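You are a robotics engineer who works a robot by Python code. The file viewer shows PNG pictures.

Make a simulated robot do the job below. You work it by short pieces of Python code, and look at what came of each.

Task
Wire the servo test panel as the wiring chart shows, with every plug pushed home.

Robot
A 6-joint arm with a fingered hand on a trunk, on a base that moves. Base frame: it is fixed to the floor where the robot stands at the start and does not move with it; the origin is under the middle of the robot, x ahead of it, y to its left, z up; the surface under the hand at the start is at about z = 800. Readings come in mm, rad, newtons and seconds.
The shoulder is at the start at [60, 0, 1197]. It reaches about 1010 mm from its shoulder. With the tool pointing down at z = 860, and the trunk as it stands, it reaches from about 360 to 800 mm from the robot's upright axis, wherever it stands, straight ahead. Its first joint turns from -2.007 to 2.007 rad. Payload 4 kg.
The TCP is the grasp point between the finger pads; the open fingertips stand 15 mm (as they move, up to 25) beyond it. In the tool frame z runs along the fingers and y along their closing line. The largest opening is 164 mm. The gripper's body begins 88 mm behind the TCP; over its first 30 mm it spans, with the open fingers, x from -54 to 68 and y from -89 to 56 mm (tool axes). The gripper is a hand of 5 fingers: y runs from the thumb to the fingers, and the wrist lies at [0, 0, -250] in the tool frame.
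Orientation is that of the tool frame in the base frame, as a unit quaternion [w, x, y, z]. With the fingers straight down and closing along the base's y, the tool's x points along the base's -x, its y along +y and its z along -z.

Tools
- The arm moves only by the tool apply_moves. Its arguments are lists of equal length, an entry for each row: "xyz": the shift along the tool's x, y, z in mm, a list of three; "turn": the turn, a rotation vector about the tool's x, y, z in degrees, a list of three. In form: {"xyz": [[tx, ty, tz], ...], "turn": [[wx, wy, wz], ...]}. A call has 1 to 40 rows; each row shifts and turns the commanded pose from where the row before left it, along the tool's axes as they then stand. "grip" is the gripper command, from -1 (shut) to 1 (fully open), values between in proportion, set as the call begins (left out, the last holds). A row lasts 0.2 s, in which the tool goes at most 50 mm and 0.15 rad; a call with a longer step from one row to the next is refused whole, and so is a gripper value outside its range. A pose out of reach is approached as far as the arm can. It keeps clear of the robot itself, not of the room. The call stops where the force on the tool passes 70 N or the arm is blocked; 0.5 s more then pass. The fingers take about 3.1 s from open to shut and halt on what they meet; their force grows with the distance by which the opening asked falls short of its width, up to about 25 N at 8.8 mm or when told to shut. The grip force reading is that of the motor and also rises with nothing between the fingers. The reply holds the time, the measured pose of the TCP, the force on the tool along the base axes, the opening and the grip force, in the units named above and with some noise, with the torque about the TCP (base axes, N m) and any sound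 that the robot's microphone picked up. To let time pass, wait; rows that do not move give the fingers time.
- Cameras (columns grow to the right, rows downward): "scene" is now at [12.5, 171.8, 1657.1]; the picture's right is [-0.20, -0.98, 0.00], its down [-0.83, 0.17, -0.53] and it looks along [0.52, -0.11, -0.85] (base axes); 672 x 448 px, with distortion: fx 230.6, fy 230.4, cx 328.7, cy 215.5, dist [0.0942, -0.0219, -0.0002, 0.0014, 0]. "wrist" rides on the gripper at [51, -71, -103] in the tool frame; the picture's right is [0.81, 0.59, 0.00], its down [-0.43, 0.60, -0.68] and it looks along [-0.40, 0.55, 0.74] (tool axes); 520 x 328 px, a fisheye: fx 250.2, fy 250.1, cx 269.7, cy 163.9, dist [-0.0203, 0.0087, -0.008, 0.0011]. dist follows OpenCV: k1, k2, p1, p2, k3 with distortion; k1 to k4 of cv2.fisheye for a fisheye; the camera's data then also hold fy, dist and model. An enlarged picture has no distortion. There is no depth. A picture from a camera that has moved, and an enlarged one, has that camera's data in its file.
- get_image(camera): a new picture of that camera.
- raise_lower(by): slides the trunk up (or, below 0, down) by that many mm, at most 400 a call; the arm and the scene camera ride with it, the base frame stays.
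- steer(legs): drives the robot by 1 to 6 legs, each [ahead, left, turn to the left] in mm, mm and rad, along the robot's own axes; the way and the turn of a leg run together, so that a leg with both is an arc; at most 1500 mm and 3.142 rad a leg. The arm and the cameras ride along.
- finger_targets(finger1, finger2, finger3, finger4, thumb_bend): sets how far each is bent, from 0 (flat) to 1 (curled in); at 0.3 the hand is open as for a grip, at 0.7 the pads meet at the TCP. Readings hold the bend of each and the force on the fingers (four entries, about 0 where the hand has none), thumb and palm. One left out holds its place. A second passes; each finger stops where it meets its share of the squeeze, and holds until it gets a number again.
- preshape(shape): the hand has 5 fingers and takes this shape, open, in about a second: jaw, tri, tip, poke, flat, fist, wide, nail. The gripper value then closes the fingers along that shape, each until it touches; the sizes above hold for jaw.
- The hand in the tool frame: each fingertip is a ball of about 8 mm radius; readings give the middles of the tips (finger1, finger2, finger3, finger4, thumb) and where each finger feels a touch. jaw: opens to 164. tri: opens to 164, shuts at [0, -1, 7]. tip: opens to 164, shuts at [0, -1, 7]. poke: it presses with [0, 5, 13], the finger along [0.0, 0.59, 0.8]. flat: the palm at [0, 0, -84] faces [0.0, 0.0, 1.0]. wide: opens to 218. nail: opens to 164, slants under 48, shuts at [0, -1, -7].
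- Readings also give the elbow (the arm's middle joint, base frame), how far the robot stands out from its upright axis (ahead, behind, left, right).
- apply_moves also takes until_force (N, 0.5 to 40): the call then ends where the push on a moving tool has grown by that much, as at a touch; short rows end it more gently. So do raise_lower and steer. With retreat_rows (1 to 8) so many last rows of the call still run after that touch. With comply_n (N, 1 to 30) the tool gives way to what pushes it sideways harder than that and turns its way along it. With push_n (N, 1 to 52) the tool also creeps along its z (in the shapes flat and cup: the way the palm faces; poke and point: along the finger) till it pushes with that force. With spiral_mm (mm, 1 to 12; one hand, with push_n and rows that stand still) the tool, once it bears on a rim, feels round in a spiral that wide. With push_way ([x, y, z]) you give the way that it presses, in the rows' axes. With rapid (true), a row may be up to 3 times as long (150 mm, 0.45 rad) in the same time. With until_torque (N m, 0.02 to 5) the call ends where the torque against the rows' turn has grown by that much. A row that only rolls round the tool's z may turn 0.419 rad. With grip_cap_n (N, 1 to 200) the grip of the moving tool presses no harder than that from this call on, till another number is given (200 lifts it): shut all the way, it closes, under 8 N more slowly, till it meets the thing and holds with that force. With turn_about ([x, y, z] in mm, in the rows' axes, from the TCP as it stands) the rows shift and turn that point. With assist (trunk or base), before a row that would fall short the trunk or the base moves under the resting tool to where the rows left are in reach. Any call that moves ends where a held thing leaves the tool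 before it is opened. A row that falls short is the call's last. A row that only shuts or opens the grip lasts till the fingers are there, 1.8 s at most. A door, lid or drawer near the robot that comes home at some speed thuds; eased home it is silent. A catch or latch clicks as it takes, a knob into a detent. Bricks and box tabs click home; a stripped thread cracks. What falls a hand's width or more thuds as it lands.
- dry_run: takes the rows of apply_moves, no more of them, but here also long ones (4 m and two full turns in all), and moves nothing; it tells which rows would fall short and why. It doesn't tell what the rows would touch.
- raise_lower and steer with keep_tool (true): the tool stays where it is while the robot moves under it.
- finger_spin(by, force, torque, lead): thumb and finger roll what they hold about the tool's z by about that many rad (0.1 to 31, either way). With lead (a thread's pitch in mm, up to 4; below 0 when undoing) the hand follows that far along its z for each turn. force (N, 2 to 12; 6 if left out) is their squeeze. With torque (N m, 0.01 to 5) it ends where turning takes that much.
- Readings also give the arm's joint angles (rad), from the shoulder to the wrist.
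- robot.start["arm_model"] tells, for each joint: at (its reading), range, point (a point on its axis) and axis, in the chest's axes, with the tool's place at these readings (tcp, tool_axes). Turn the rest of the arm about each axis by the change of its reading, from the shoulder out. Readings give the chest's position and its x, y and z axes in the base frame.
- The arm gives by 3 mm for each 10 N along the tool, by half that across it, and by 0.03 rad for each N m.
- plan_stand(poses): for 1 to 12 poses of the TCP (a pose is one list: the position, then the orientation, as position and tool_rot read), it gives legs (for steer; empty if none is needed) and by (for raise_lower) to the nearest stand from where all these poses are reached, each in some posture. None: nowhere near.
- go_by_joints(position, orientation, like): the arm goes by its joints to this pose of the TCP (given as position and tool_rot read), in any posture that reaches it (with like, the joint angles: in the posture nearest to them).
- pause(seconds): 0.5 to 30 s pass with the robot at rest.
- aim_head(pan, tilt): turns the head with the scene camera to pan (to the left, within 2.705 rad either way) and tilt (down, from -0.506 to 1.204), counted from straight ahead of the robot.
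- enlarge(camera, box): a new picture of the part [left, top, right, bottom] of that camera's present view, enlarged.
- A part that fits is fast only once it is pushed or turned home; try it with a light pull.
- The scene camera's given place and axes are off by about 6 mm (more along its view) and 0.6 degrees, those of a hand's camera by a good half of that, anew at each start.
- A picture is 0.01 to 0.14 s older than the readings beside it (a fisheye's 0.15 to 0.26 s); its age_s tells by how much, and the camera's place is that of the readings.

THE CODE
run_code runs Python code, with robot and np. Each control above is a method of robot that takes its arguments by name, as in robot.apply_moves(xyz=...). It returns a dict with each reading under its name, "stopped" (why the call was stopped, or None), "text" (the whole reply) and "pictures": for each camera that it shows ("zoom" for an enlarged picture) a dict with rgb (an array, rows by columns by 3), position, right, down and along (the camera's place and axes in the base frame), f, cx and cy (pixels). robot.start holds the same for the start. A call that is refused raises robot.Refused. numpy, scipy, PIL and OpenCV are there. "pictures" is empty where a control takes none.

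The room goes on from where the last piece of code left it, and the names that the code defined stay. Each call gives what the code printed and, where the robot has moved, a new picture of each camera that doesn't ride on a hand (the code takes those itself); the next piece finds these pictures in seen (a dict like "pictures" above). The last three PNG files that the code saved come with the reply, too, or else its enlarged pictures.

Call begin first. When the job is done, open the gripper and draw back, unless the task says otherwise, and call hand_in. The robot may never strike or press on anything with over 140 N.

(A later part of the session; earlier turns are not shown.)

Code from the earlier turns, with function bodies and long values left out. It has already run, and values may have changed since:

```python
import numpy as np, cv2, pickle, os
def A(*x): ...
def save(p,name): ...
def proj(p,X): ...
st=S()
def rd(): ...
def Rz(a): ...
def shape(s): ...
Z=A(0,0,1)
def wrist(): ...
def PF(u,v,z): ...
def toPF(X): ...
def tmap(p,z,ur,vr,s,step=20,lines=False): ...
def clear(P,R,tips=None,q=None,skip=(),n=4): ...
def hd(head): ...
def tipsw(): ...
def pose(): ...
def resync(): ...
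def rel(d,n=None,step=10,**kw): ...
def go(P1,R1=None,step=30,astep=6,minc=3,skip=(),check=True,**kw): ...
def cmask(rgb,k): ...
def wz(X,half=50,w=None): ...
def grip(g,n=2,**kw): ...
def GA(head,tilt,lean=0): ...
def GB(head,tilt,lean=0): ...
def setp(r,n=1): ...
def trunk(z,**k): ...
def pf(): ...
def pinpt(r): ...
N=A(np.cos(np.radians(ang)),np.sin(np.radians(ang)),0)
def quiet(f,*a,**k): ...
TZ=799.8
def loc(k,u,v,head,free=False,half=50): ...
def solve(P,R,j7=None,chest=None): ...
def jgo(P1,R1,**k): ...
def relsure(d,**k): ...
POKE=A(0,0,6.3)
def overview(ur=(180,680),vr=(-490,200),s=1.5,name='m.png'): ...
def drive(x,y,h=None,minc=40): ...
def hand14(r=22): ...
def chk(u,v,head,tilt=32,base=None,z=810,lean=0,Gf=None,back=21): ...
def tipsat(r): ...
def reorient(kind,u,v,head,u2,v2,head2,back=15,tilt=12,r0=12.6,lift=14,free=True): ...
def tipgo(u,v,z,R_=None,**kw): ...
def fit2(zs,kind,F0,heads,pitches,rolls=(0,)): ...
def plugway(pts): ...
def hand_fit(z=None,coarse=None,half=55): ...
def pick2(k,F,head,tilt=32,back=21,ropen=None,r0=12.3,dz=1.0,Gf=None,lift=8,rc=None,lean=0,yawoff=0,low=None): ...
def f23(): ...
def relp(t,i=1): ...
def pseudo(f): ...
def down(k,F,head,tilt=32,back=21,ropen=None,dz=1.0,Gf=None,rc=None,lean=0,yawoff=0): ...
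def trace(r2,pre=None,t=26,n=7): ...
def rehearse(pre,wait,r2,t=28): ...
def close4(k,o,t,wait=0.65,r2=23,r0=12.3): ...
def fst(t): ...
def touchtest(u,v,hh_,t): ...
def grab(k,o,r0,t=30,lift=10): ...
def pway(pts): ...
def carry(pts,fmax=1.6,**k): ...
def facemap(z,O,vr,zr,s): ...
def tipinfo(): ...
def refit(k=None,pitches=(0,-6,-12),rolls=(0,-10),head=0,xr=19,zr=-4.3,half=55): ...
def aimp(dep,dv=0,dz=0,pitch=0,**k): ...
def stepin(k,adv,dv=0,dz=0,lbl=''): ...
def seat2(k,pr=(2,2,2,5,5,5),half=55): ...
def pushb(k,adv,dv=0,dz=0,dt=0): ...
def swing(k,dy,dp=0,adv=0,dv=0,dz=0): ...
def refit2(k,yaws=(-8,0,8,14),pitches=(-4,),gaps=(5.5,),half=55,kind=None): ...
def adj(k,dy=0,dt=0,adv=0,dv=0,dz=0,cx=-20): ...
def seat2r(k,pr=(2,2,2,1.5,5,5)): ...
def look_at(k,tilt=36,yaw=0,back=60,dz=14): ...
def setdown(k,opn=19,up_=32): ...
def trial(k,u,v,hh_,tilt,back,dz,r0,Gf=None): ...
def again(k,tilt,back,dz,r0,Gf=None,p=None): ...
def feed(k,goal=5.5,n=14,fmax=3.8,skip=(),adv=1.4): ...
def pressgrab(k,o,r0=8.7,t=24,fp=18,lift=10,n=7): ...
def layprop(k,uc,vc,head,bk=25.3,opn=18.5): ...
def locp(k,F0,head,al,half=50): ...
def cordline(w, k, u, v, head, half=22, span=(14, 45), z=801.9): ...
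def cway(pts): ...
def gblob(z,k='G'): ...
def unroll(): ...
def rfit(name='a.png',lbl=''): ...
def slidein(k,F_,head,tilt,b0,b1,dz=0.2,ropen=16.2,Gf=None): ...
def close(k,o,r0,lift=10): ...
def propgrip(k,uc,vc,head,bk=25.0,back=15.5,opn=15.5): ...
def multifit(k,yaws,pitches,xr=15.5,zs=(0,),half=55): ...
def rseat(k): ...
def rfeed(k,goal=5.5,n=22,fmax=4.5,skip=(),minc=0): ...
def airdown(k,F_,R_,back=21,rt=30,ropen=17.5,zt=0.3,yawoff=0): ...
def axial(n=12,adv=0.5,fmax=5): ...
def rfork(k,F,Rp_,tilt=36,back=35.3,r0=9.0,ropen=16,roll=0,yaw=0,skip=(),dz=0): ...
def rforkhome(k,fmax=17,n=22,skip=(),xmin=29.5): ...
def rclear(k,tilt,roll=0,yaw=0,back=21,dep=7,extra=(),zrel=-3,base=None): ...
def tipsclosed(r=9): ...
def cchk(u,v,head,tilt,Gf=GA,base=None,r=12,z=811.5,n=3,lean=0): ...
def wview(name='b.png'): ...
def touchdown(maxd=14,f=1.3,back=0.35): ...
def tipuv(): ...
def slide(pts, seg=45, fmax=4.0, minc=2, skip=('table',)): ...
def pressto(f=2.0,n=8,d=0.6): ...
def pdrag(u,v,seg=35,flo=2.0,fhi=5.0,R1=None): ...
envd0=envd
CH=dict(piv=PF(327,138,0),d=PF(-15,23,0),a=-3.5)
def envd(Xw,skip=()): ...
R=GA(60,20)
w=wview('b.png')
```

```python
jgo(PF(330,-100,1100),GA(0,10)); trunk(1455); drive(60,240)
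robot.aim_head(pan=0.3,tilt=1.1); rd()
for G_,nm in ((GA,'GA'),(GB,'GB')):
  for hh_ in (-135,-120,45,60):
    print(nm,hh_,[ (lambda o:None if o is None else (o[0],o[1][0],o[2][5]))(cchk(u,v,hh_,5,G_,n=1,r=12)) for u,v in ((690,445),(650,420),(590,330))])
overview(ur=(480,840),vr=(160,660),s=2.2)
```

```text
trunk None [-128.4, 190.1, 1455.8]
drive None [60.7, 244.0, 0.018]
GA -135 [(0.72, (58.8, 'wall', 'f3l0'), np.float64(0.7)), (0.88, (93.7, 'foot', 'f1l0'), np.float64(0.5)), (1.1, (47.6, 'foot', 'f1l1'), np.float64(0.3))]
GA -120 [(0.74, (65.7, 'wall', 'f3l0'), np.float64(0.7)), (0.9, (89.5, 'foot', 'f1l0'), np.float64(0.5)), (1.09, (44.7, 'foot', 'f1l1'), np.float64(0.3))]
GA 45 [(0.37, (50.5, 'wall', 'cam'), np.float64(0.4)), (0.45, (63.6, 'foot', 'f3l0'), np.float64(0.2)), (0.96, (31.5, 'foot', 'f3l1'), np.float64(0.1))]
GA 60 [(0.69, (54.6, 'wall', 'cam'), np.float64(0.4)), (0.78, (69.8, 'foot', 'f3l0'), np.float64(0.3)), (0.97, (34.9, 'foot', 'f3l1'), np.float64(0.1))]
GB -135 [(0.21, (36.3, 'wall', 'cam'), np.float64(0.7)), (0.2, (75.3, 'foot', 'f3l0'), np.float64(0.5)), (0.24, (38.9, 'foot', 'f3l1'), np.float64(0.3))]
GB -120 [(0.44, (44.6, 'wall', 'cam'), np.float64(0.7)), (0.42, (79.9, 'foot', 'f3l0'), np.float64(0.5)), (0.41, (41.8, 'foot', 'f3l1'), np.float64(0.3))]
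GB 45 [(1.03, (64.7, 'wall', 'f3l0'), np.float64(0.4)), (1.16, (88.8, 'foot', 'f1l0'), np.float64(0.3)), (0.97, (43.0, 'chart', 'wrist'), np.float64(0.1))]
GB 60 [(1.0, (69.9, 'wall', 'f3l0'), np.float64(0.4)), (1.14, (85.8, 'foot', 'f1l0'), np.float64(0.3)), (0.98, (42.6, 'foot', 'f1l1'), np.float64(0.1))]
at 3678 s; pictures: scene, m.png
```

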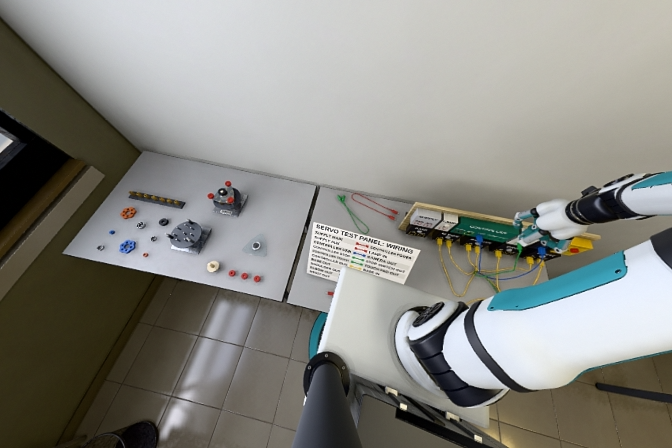

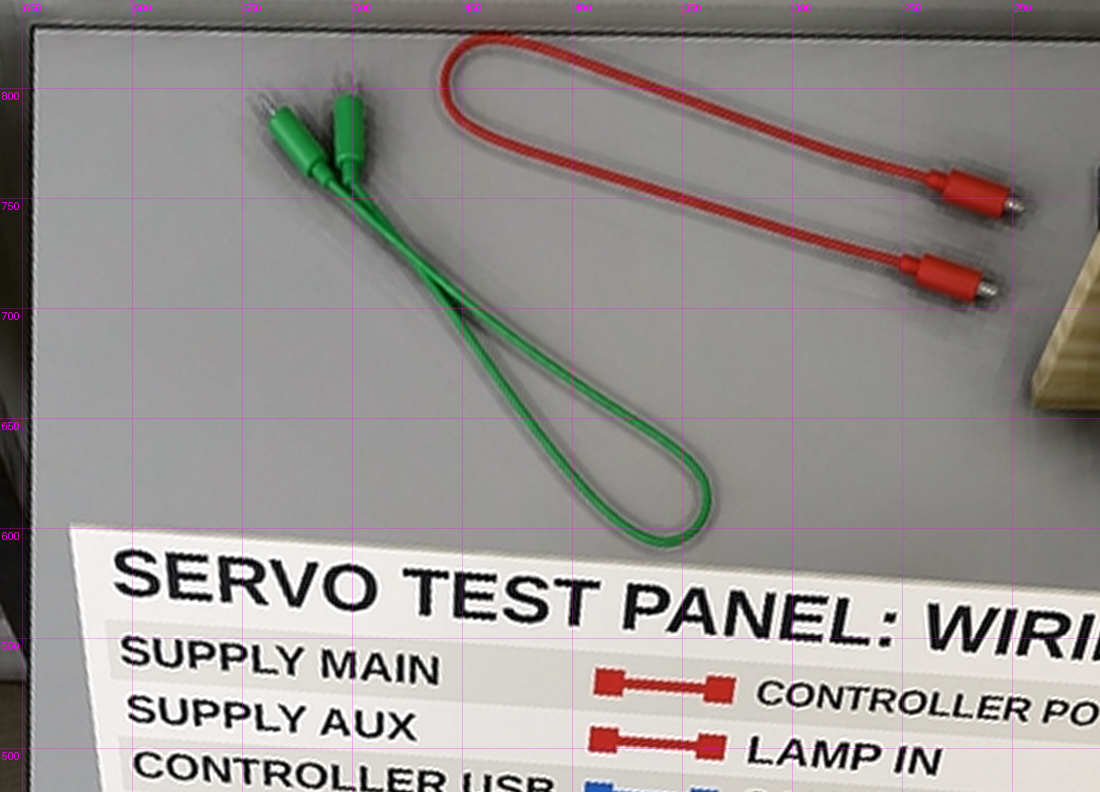

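```python
R=GB(38,0)
jgo(PF(600,250,1250)-R@pinpt(9),R); go(PF(665,430,1000)-R@pinpt(9),R); go(PF(672,440,850)-R@pinpt(9),R); rd()
w=wview('b.png'); z=wz(PF(730,475,803),70); save(tmap(z,803,(670,820),(410,560),6,10,False),'a.png'); print(st.r['joint angles'])
```

```text
[-0.468, 1.464, 0.0, 1.22, -0.002, 0.456, -0.278]
at 3691 s; pictures: scene, b.png, a.png
```

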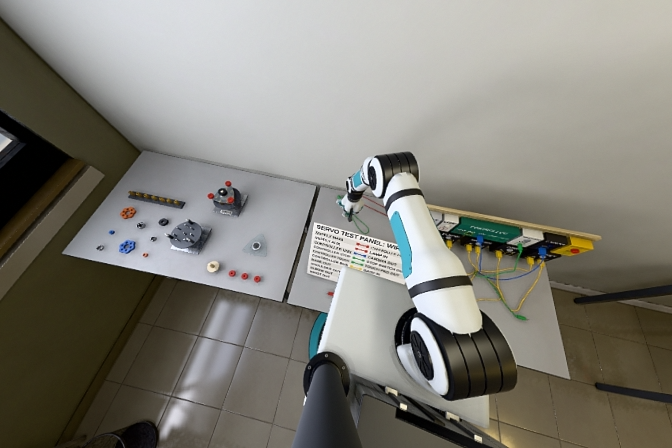

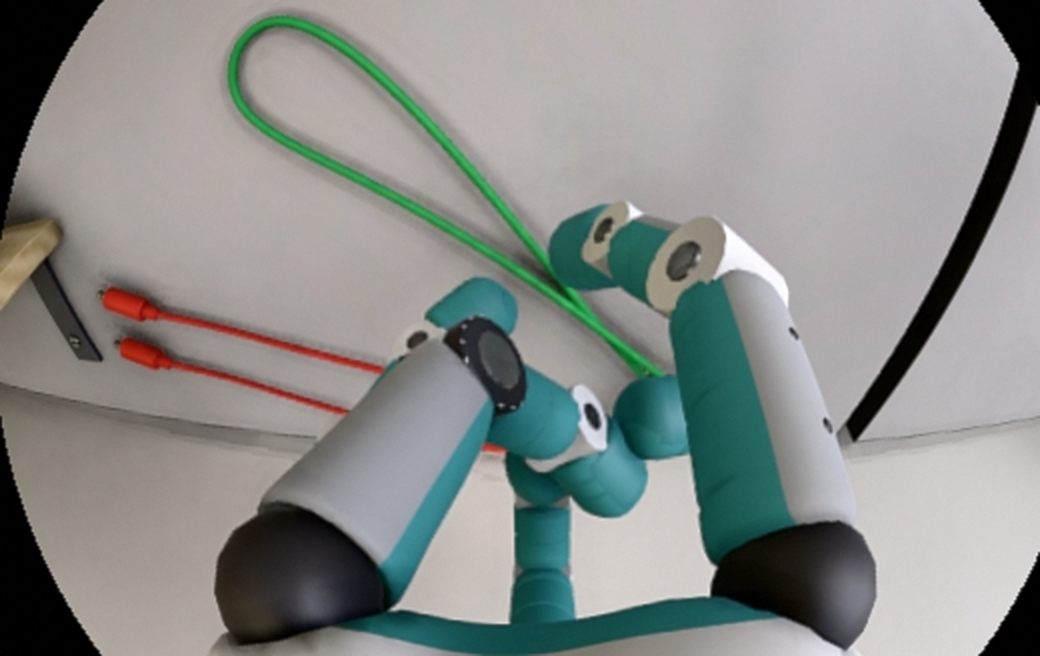

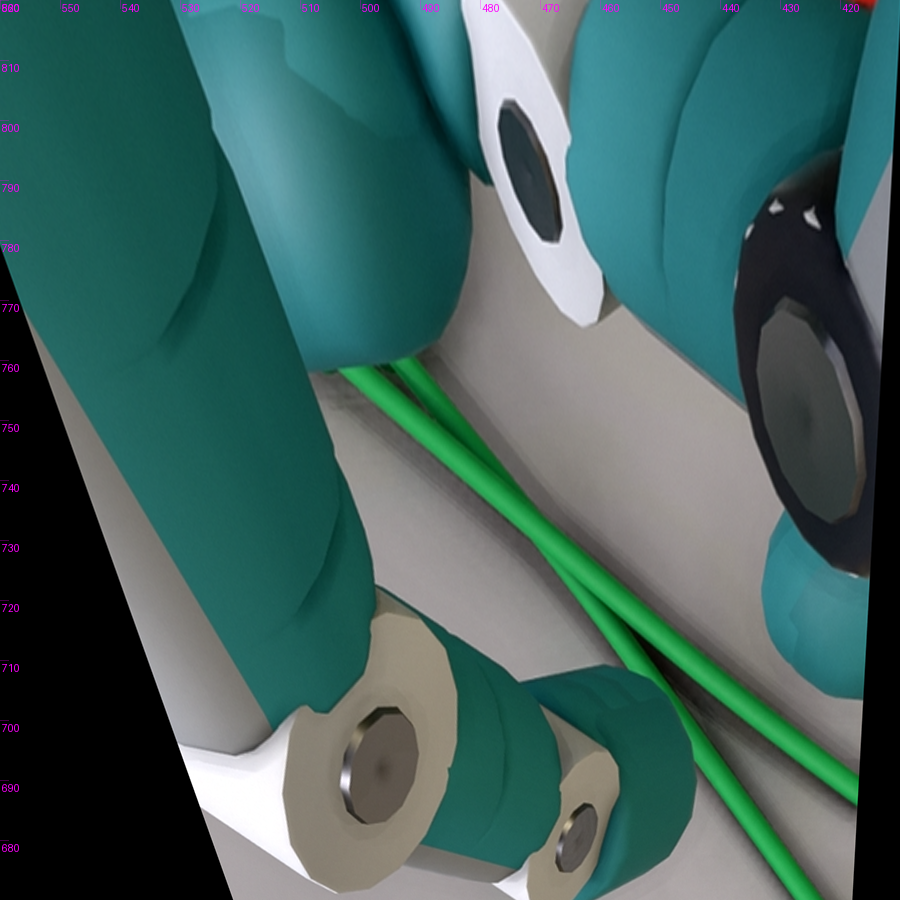

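```python
def cordpos(k,u,v,head,w=None,span=(-25,25),half=18):
    # lateral offset and heading of a flat cord near (u,v)
    w=w or wrist(); a=hd(head); b=np.cross(Z,a); O=PF(u,v,802); m=cmask(w['rgb'],k); ss=np.arange(-half,half,0.25); pts=[]
    for t in np.arange(span[0],span[1],1.0):
        uv=proj(w,O+t*a+ss[:,None]*b); ok=(uv[:,0]>1)&(uv[:,0]<m.shape[1]-2)&(uv[:,1]>1)&(uv[:,1]<m.shape[0]-2)
        val=np.zeros(len(ss),bool); val[ok]=m[uv[ok,1].round().astype(int),uv[ok,0].round().astype(int)]
        if 2.5<val.sum()*0.25<6.8 and np.ptp(ss[val])<7.2: pts.append((t,ss[val].mean()))
    pts=A(pts); c=np.polyfit(pts[:,0],pts[:,1],1); X=toPF(O+b*c[1])
    print('cord',np.round(X[:2],1),round(head+np.degrees(np.arctan(c[0])),1),len(pts)); return X[0],X[1],head+np.degrees(np.arctan(c[0]))
def presscord(u,v,R,f=3.0):
    setp(12.5); go(PF(u,v,835)-R@pinpt(9),R); go(PF(u,v,813)-R@pinpt(9),R,step=6,skip=('table',))
    touchdown(8,1.5,0.0); setp(6.0); rd(); pressto(f)
def liftoff(h_=50):
    relsure(Z*4,n=2,filt=0); setp(15); relsure(Z*h_,step=15); rd(); resync()
u_,v_,h_=cordpos('G',668,396,55,w,span=(-20,12),half=12)
presscord(u_,v_,GB(h_,0)); pdrag(640,290); wview('a.png'); liftoff(60); w=wview()
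```

```text
cord [671.7 393.4] 56.1 32
press 5 [np.float64(8.4), np.float64(8.3)] [-0.69, 0.19, 2.6] (0.1, 0.0) None
[640.  290.  806.2] [ 0.2 -0.2  2.8](0.2, 3.0) [0.1 0.7 2.2](3.2, 0.0) [ 0.7 -0.5  4. ](0.0, 0.0) [-0.3  0.3  3.9](0.0, 0.0)
at 3717 s; pictures: scene, a.png, b.png
```

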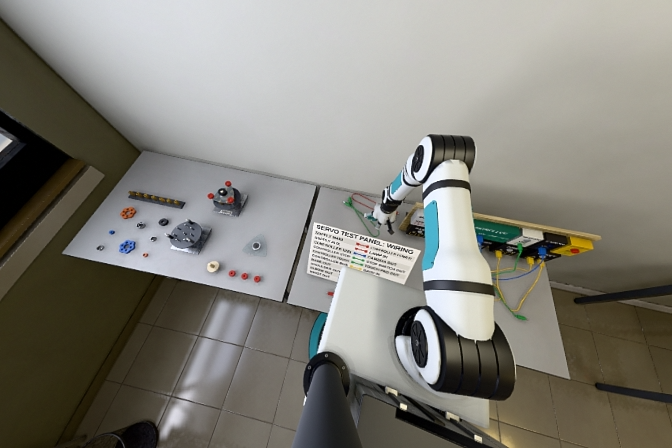

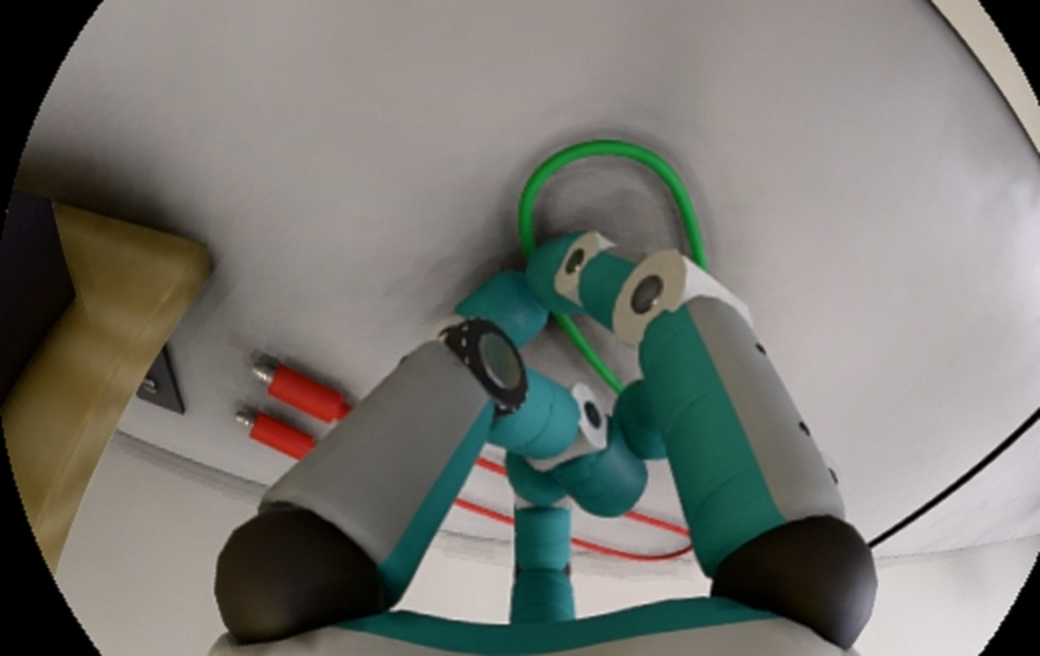

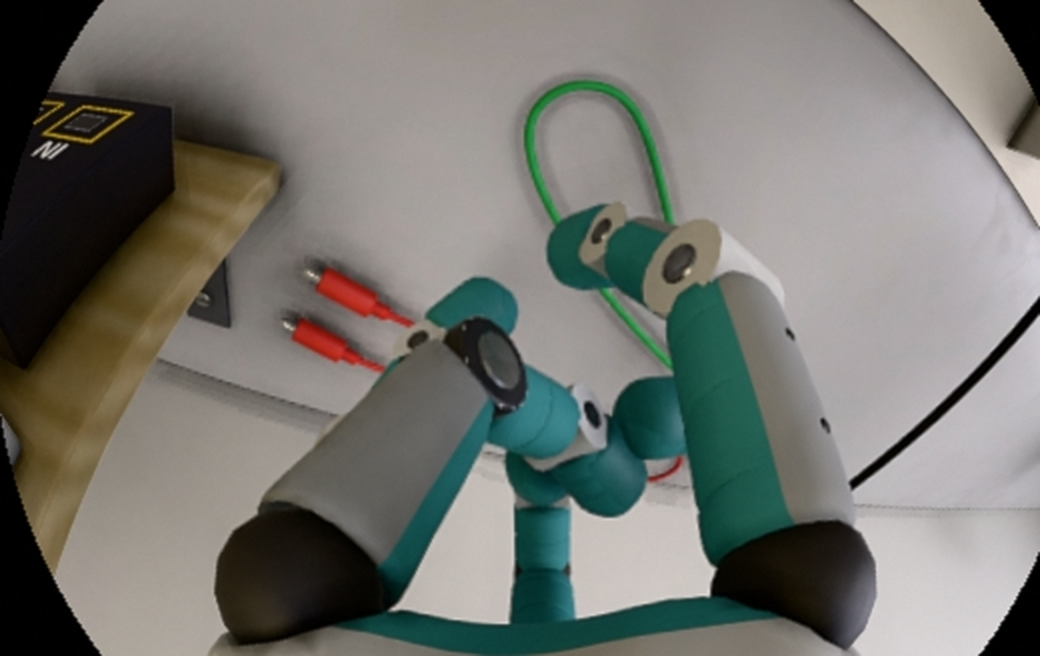

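```python
go(PF(600,220,1150)-GB(40,0)@pinpt(9),GB(40,0)); overview(ur=(520,840),vr=(160,620),s=2.4)
```

```text
at 3720 s; pictures: scene, m.png
```

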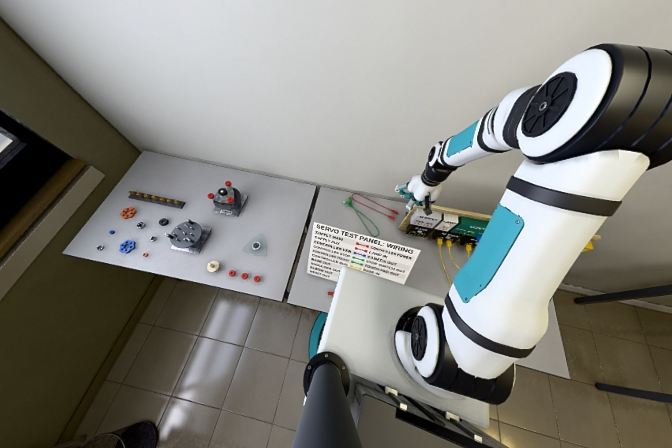

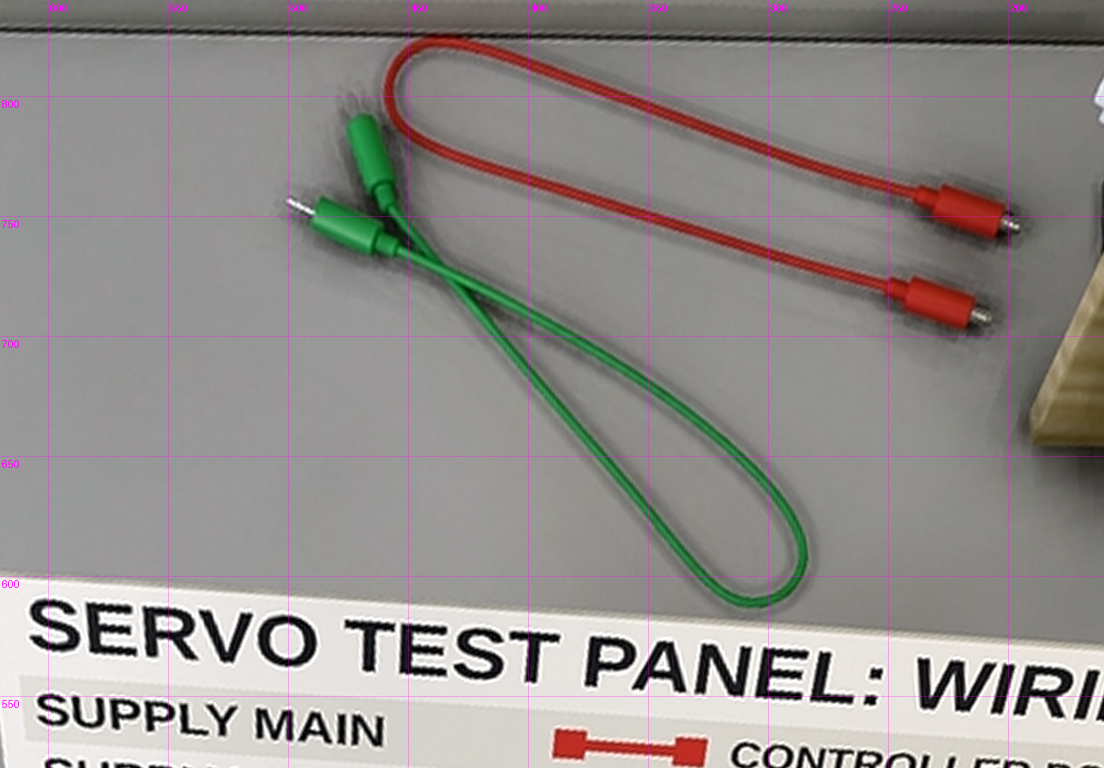

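```python
shape('poke'); rd(); print(st.r['fingertips'])
def pk(u,v,z,R): return PF(u,v,z)-R@POKE
for hh_,t_ in ((0,20),(-15,20),(-30,20),(0,12),(45,25)):
    R=GA(hh_,t_); o=[]
    for u,v in ((772,488),(715,480)):
        m,q=solve(pk(u,v,810,R),R); o.append((round(m,2),None if q is None else (np.round(q[[5,6]],1),clear(pk(u,v,810,R),R,None,q,skip=('table',),n=2))))
    print(hh_,t_,o)
```

```text
[[26.7, -7.2, -30.9], [16.2, 21.5, -31.3], [-15.8, 22.3, -32.1], [-26.7, -7.6, -32.1], [0.2, -0.1, 7.0]]
0 20 [(0.8, (array([ 0.3, -2.2]), [(18.1, 'wall', 'cam'), (109.5, 'chart', 'forearm')])), (1.12, (array([ 0.2, -1.6]), [(74.9, 'chart', 'forearm'), (75.1, 'wall', 'cam')]))]
-15 20 [(0.73, (array([ 0.4, -1.9]), [(31.7, 'wall', 'f4l0'), (106.5, 'chart', 'forearm')])), (1.06, (array([ 0.3, -1.5]), [(74.8, 'chart', 'forearm'), (88.7, 'wall', 'f4l0')]))]
-30 20 [(0.57, (array([ 0.6, -1.7]), [(15.1, 'wall', 'f4l0'), (102.2, 'chart', 'forearm')])), (0.97, (array([ 0.4, -1.4]), [(72.1, 'wall', 'f4l0'), (79.5, 'chart', 'forearm')]))]
0 12 [(0.43, (array([ 0.5, -2.6]), [(-0.0, 'wall', 'cam'), (126.6, 'chart', 'forearm')])), (0.6, (array([ 0.3, -2.4]), [(57.0, 'wall', 'cam'), (105.8, 'chart', 'forearm')]))]
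45 25 [(0.91, (array([0.2, 1.7]), [(-1.8, 'wall', 'cam'), (122.8, 'chart', 'forearm')])), (0.96, (array([0.2, 0.8]), [(55.2, 'wall', 'cam'), (89.0, 'chart', 'forearm')]))]
at 3721 s; pictures: scene
```

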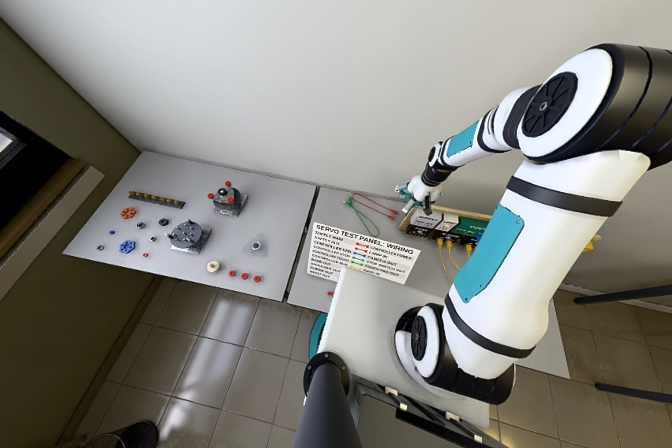

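```python
R=GA(-15,20)
jgo(pk(680,420,1050,R),R); go(pk(720,490,860,R),R); rd()
w=wview('b.png'); z=wz(PF(765,470,806),70); save(tmap(z,806,(700,830),(410,540),6.5,10,True),'a.png')
```

```text
at 3728 s; pictures: scene, b.png, a.png
```

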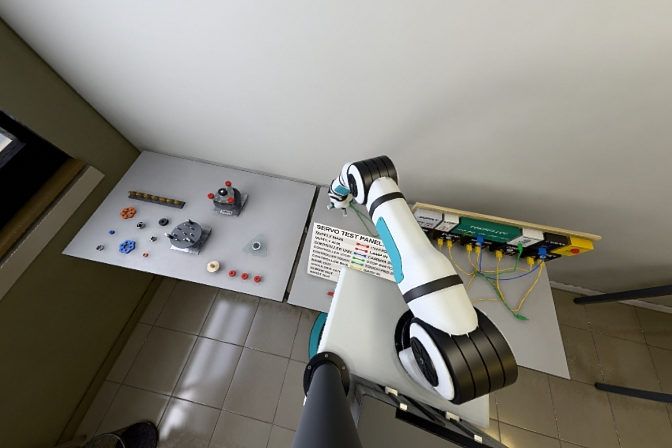

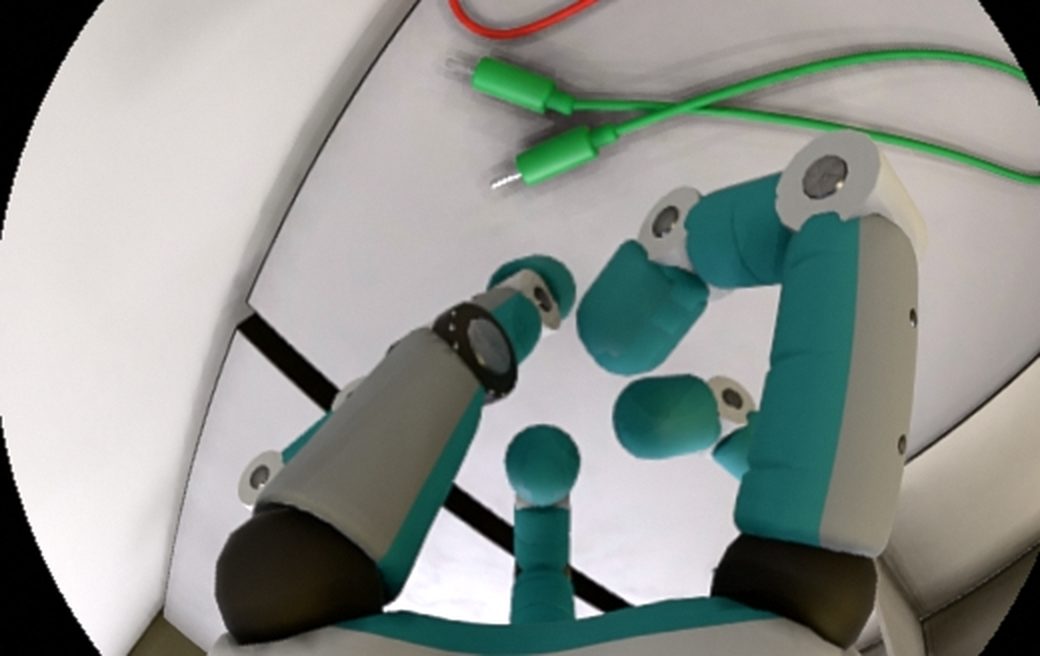

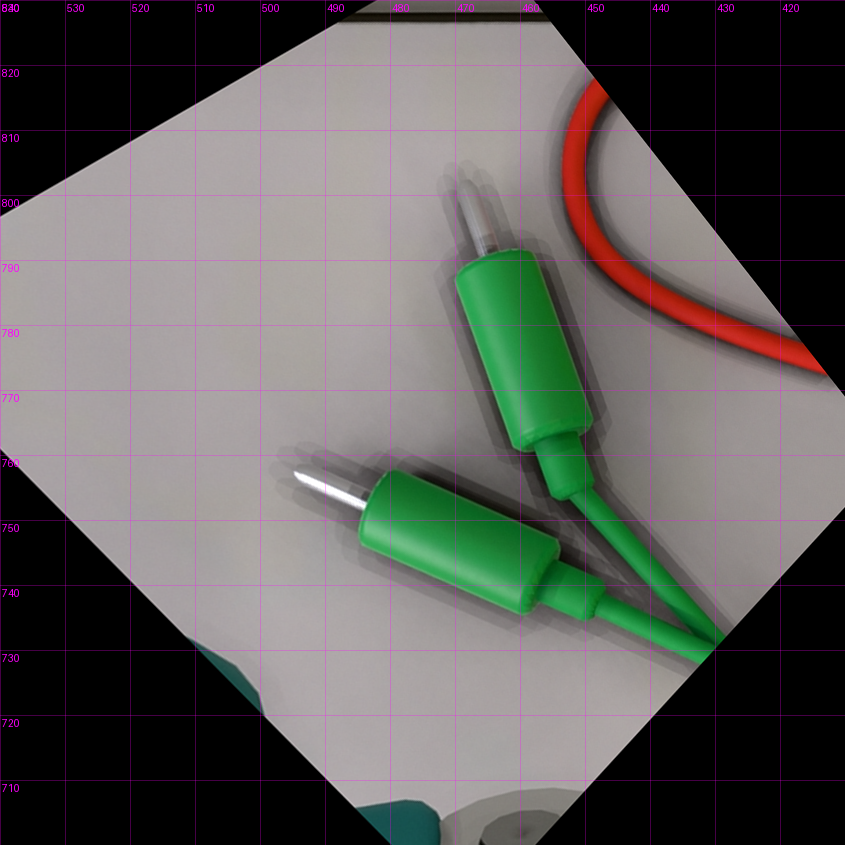

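```python
go(pk(771,480,835,R),R,step=12); quiet(go,pk(771,480,809.3,R),R,step=4,skip=('table',),until_force=2.5)
for u,v in ((757,474),(742,476),(728,476)):
    r=quiet(go,pk(u,v,809.3,R),R,step=4,skip=('table',),until_force=4)
    if r['stopped']: print(r['stopped']); break
relsure(Z*45+PF(-15,10,0),step=10); rd()
z=wz(PF(745,460,806),80); save(tmap(z,806,(670,810),(400,540),6,10,True),'a.png')
```

```text
at 3737 s; pictures: scene, a.png
```

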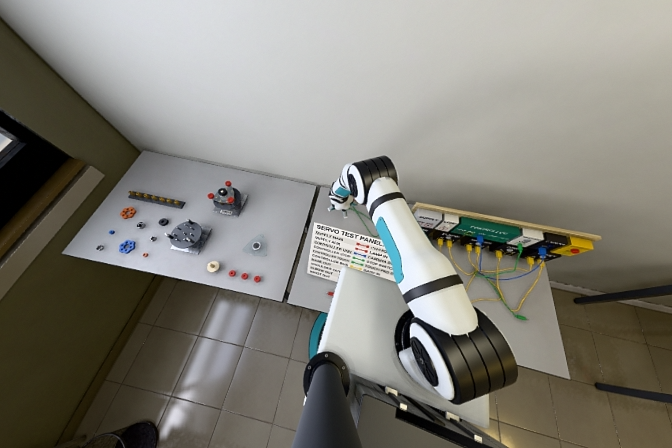

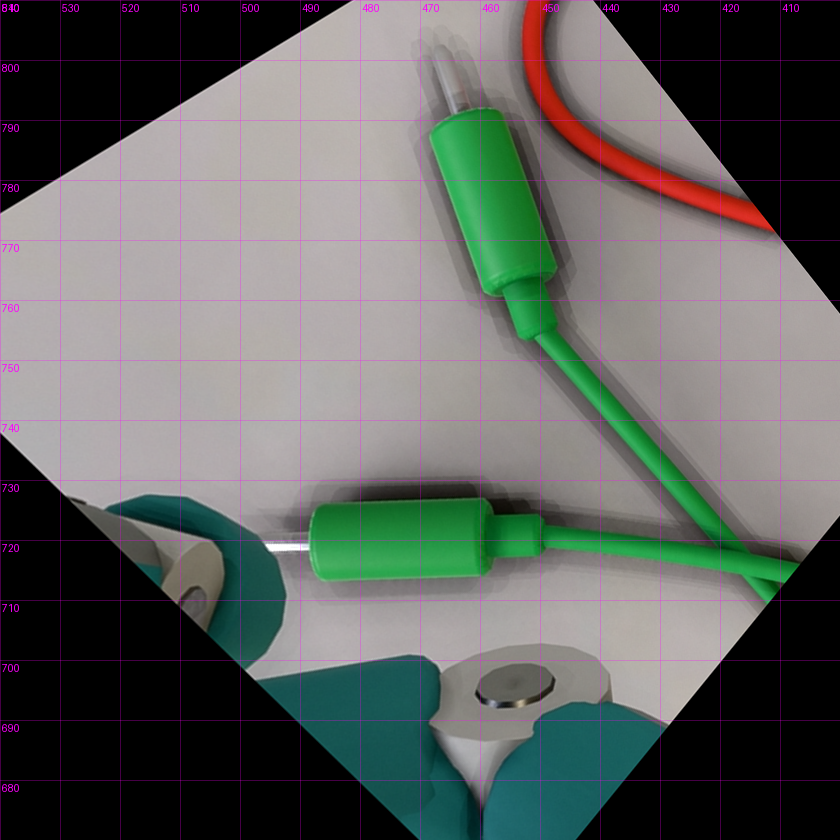

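```python
rel(Z*70-N*25,step=20); hand14(17)
print(chk(719.5,488,92,5,back=17))
R=GA(92,5); jgo(PF(715,440,880)-R@pinpt(14),R); go(PF(719,455,835)-R@pinpt(14),R); rd()
F_,h_,im=loc('G',719.5,488,92); save(im,'a.png')
```

```text
(0.78, array([-0.44,  1.7 ,  0.  ,  0.82,  0.15,  0.6 ,  1.77]), [(1.7, 'table', 'f4l2'), (49.6, 'wall', 'cam'), (143.3, 'chart', 'forearm')])
loc [719.94 487.18 805.37] [91.89  0.17  0.38] 271 0.028
at 3754 s; pictures: scene, a.png
```

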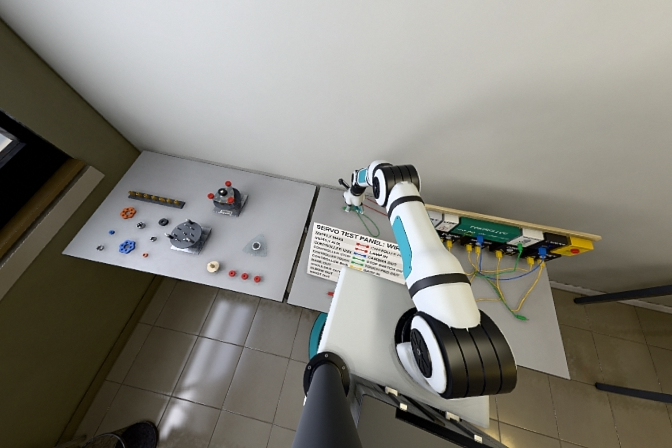

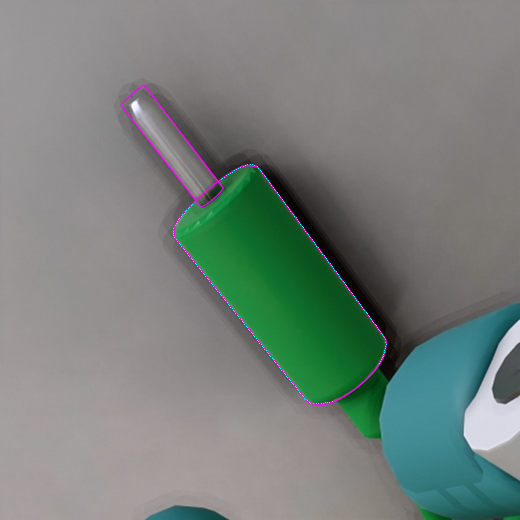

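```python
def gripangle():
    t=st.r.get('touch'); P,R=pose(); out=[]
    if not t: return None
    for i in (0,3):
        if t[i] is None or isinstance(t[i],str): out.append(None); continue
        d=R@(A(t[i])-A(st.r['fingertips'][i])); out.append(round(float(np.degrees(np.arcsin(d[2]/np.linalg.norm(d)))),0))
    return out
o=down('G',F_,h_,tilt=5,back=17,dz=0.0,ropen=16.0)
rd(); pressto(2.5,d=0.5)
setp(13.5); rd(); pressto(2.5,d=0.4)
setp(10.8); rd(); print(pf(),st.r['mean force'],gripangle(),[round(toPF(t)[2]-TZ,1) for t in tipsw()[0:4:3]], st.r.get('touch'))
```

```text
touch z [809.1 809.4] (0.0, 0.4) pre [17.13 -0.13 -4.48] 203 0.027
press 1 [np.float64(9.4), np.float64(8.9)] [0.24, 0.46, 2.93] (2.7, 1.1) [[15.3, -0.4, 14.9], None, None, [-15.1, -0.8, 16.0], None]
press 0 [np.float64(8.8), np.float64(9.0)] [-0.82, 0.53, 3.93] (4.4, 2.5) [[11.4, -1.2, 12.8], None, None, [-6.1, -2.3, 9.9], None]
(3.7, 3.6) [0.7, 0.86, 2.53] [-27.0, -44.0] [np.float64(9.8), np.float64(9.7)] [[7.9, -0.9, 8.7], None, None, [-7.4, -0.4, 9.8], None]
at 3767 s; pictures: scene, 8255_zoom.png
```

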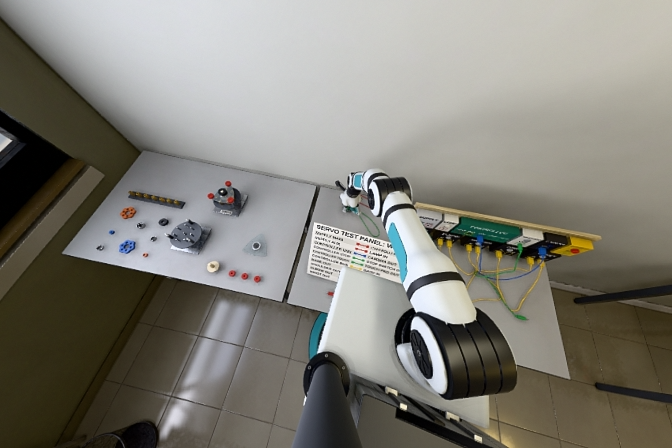

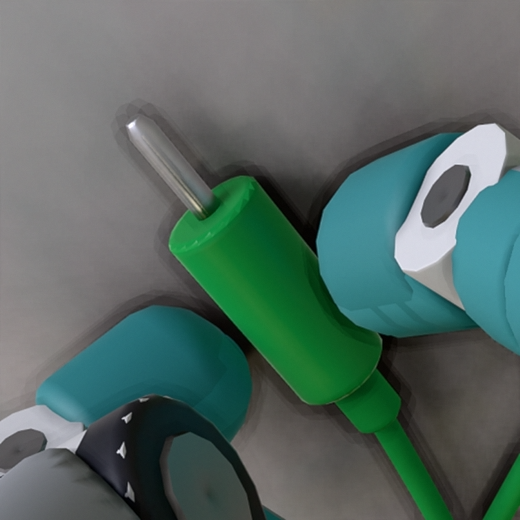

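```python
for i in range(7):
    relsure(-Z*0.7,n=1,filt=0); rd()
    print(pf(),st.r['mean force'][2],[round(toPF(t)[2]-TZ,1) for t in tipsw()[0:4:3]],st.r['fingertips'][0],st.r['fingertips'][3],st.r.get('touch')[0],st.r.get('touch')[3])
    if st.r['mean force'][2]>11: break
P,R=pose(); st.k='G'; st.Rh=R.T@o[1]; st.Fh=R.T@(o[0]-P)+R.T@Z*2
relsure(Z*14,step=3); rd(); rd(); rfit(); print(gripangle(),st.r['fingertips'][0],st.r['fingertips'][3],st.r.get('touch'))
```

```text
(3.8, 4.0) 3.24 [np.float64(9.1), np.float64(9.0)] [13.5, -1.3, 5.9] [-11.3, -1.7, 6.0] [8.4, -0.8, 9.3] [-6.7, -1.7, 9.9]
(4.0, 7.0) 8.07 [np.float64(7.9), np.float64(7.7)] [13.1, -6.5, 6.9] [-11.6, -5.0, 6.9] [8.2, -4.1, 11.3] [-8.8, -3.2, 12.1]
(10.4, 6.9) 9.0 [np.float64(6.1), np.float64(6.4)] [11.7, -4.0, 7.8] [-12.3, -4.8, 7.5] [8.0, -1.3, 13.4] [-7.9, -3.8, 10.1]
(11.1, 7.3) 10.48 [np.float64(5.4), np.float64(5.7)] [11.7, -4.0, 7.8] [-12.3, -4.8, 7.5] [7.8, -2.2, 13.0] [-7.3, -3.7, 11.7]
(5.1, 8.7) 7.58 [np.float64(6.4), np.float64(6.7)] [13.2, -4.1, 6.1] [-10.8, -2.8, 5.6] [10.7, -1.7, 11.1] [-9.1, 1.5, 13.4]
(8.9, 8.4) 9.14 [np.float64(5.5), np.float64(6.3)] [13.2, -2.9, 6.2] [-9.5, -5.6, 5.6] [10.8, -0.4, 11.6] [-6.6, -2.7, 11.0]
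(10.9, 9.3) 10.94 [np.float64(4.2), np.float64(3.8)] [11.9, -4.5, 6.9] [-11.3, -2.6, 7.1] [10.1, -1.2, 12.8] [-8.5, -1.2, 11.7]
BAD FIT 26
 plug [720.2 487.2 822.3] [91.6 -0.7] rel [17.5  1.1  3.2] n 26 (0.0, 0.1) x 12.2 -11.0
None [12.2, -3.9, 5.8] [-11.0, -3.9, 5.8] None
at 3777 s; pictures: scene, a.png
```

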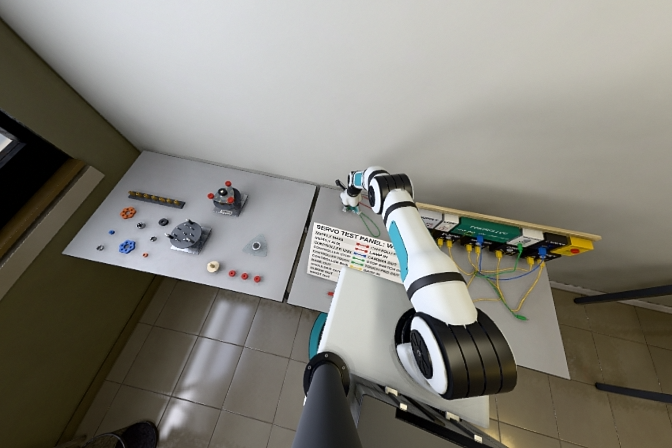

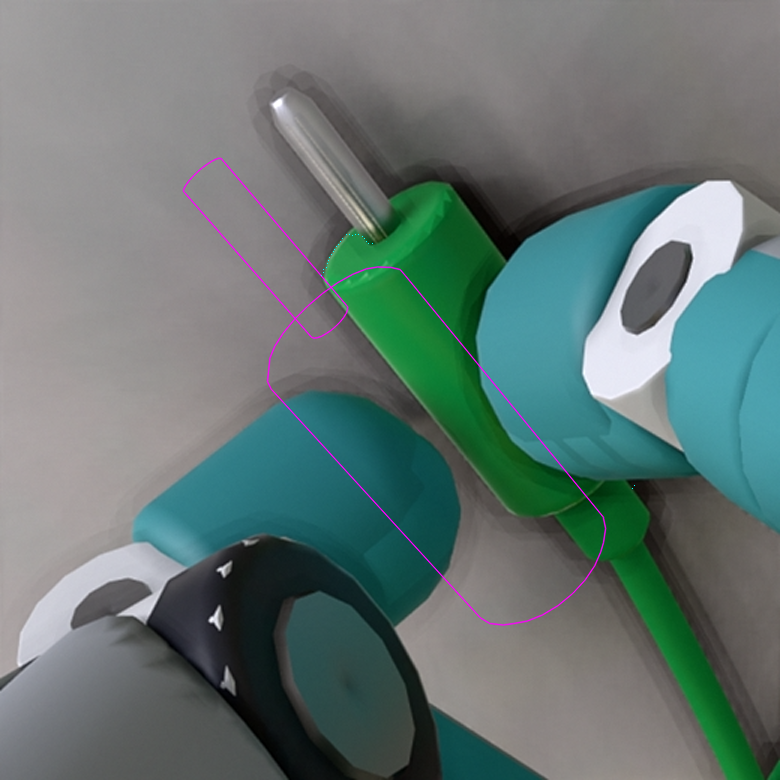

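```python
setp(17); rel(Z*120-N*30,step=25)
shape('nail'); rd(); print(st.r['width'],st.r['fingertips'])
print(pseudo(grip))
for g in (-0.5,-0.72,-0.85):
    grip(g); rd(); print(g,st.r['width'],st.r['fingertips'],st.r['bend'])
wview()
```

```text
164.0 [[109.1, -34.8, -7.5], [52.9, 72.7, 7.6], [-52.5, 71.7, 6.2], [-113.0, -35.6, -11.2], [0.2, -91.8, 7.3]]
  upd robot .apply_moves () lis0 (0, 0, 0) list_ext lis1 n * lis0 (0, 0, 0) list_ext lis1 n * g ('xyz', 'turn', 'grip') con3 kw dict_mer ()1 ()1 ret 
-0.5 40.6 [[112.9, -36.6, -10.6], [17.8, 22.8, -7.2], [-17.4, 22.7, -6.8], [-112.0, -36.8, -10.0], [-1.4, -26.9, -7.8]] [0.0, 0.65, 0.65, 0.0, 0.54]
-0.72 23.0 [[111.1, -36.7, -9.2], [10.9, 15.4, -6.5], [-10.4, 16.0, -8.5], [-109.1, -34.7, -7.2], [-0.5, -20.8, -6.8]] [0.0, 0.7, 0.71, 0.08, 0.58]
-0.85 12.2 [[111.5, -35.4, -11.0], [8.4, 11.3, -7.9], [-8.8, 11.2, -6.9], [-113.2, -36.2, -11.4], [0.8, -14.2, -8.0]] [0.0, 0.73, 0.73, 0.0, 0.61]
at 3789 s; pictures: scene, b.png
```

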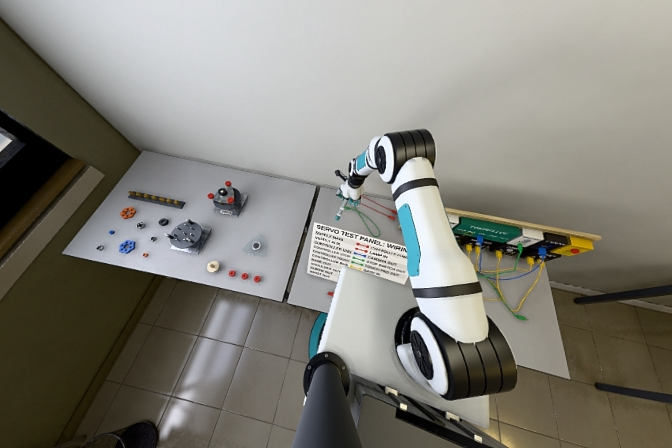

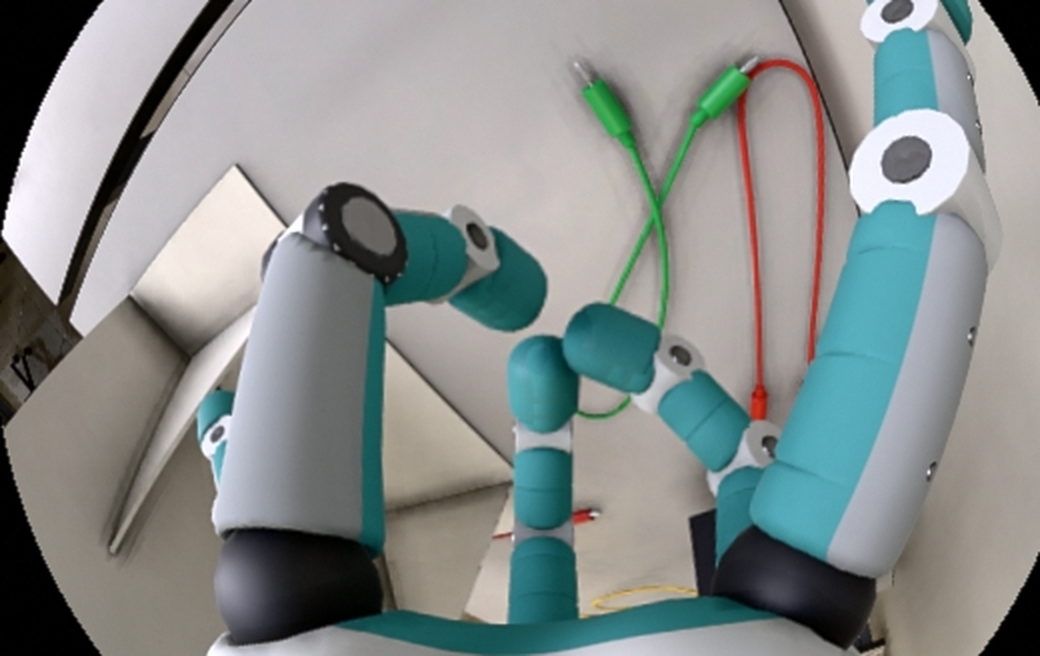

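```python
grip(-0.72); rd()
Fp=PF(720,487.2,806.3); C=Fp-hd(92)*14.5
for nm,R in (('GA',GA(2,0)),('GB',GB(2,0))):
    P=C*A(1,1,0)+Z*(TZ+4)-R@A(0,-2.5,0); m,q=solve(P,R); print(nm,round(m,2),None if q is None else (np.round(q,1),clear(P,R,None,q,skip=('table',),n=3)))
```

```text
GA 0.23 (array([-0.5,  1.8,  0. ,  0.7,  0. ,  0.7, -2.8]), [(26.8, 'wall', 'cam'), (125.3, 'chart', 'forearm'), (147.3, 'foot', 'f3l0')])
GB 0.61 (array([-0.5,  1.8,  0. ,  0.6,  0. ,  0.7,  0.4]), [(59.6, 'wall', 'wrist'), (125.2, 'chart', 'forearm'), (145.8, 'foot', 'f5l0')])
at 3790 s; pictures: scene
```

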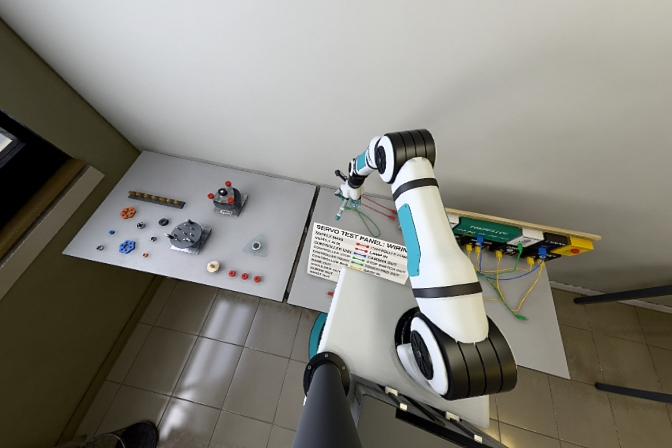

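```python
go(PF(620,420,1160),pose()[1])
R=GA(2,0); jgo(PF(620,420,1160),R); print(st.r['joint angles'])
P=C*A(1,1,0)+Z*(TZ+4)-R@A(0,-2.5,0)
go(P+Z*120-N*40,R); go(P+Z*26,R,step=15); rd()
F_,h_,im=loc('G',720,487.2,92); save(im,'a.png'); wview()
```

```text
[-0.464, 0.635, 0.0, 1.876, 0.003, 0.627, -2.803]
loc [721.99 478.44 806.23] [90.14 -0.11  0.  ] 159 0.008
at 3805 s; pictures: scene, a.png, b.png
```

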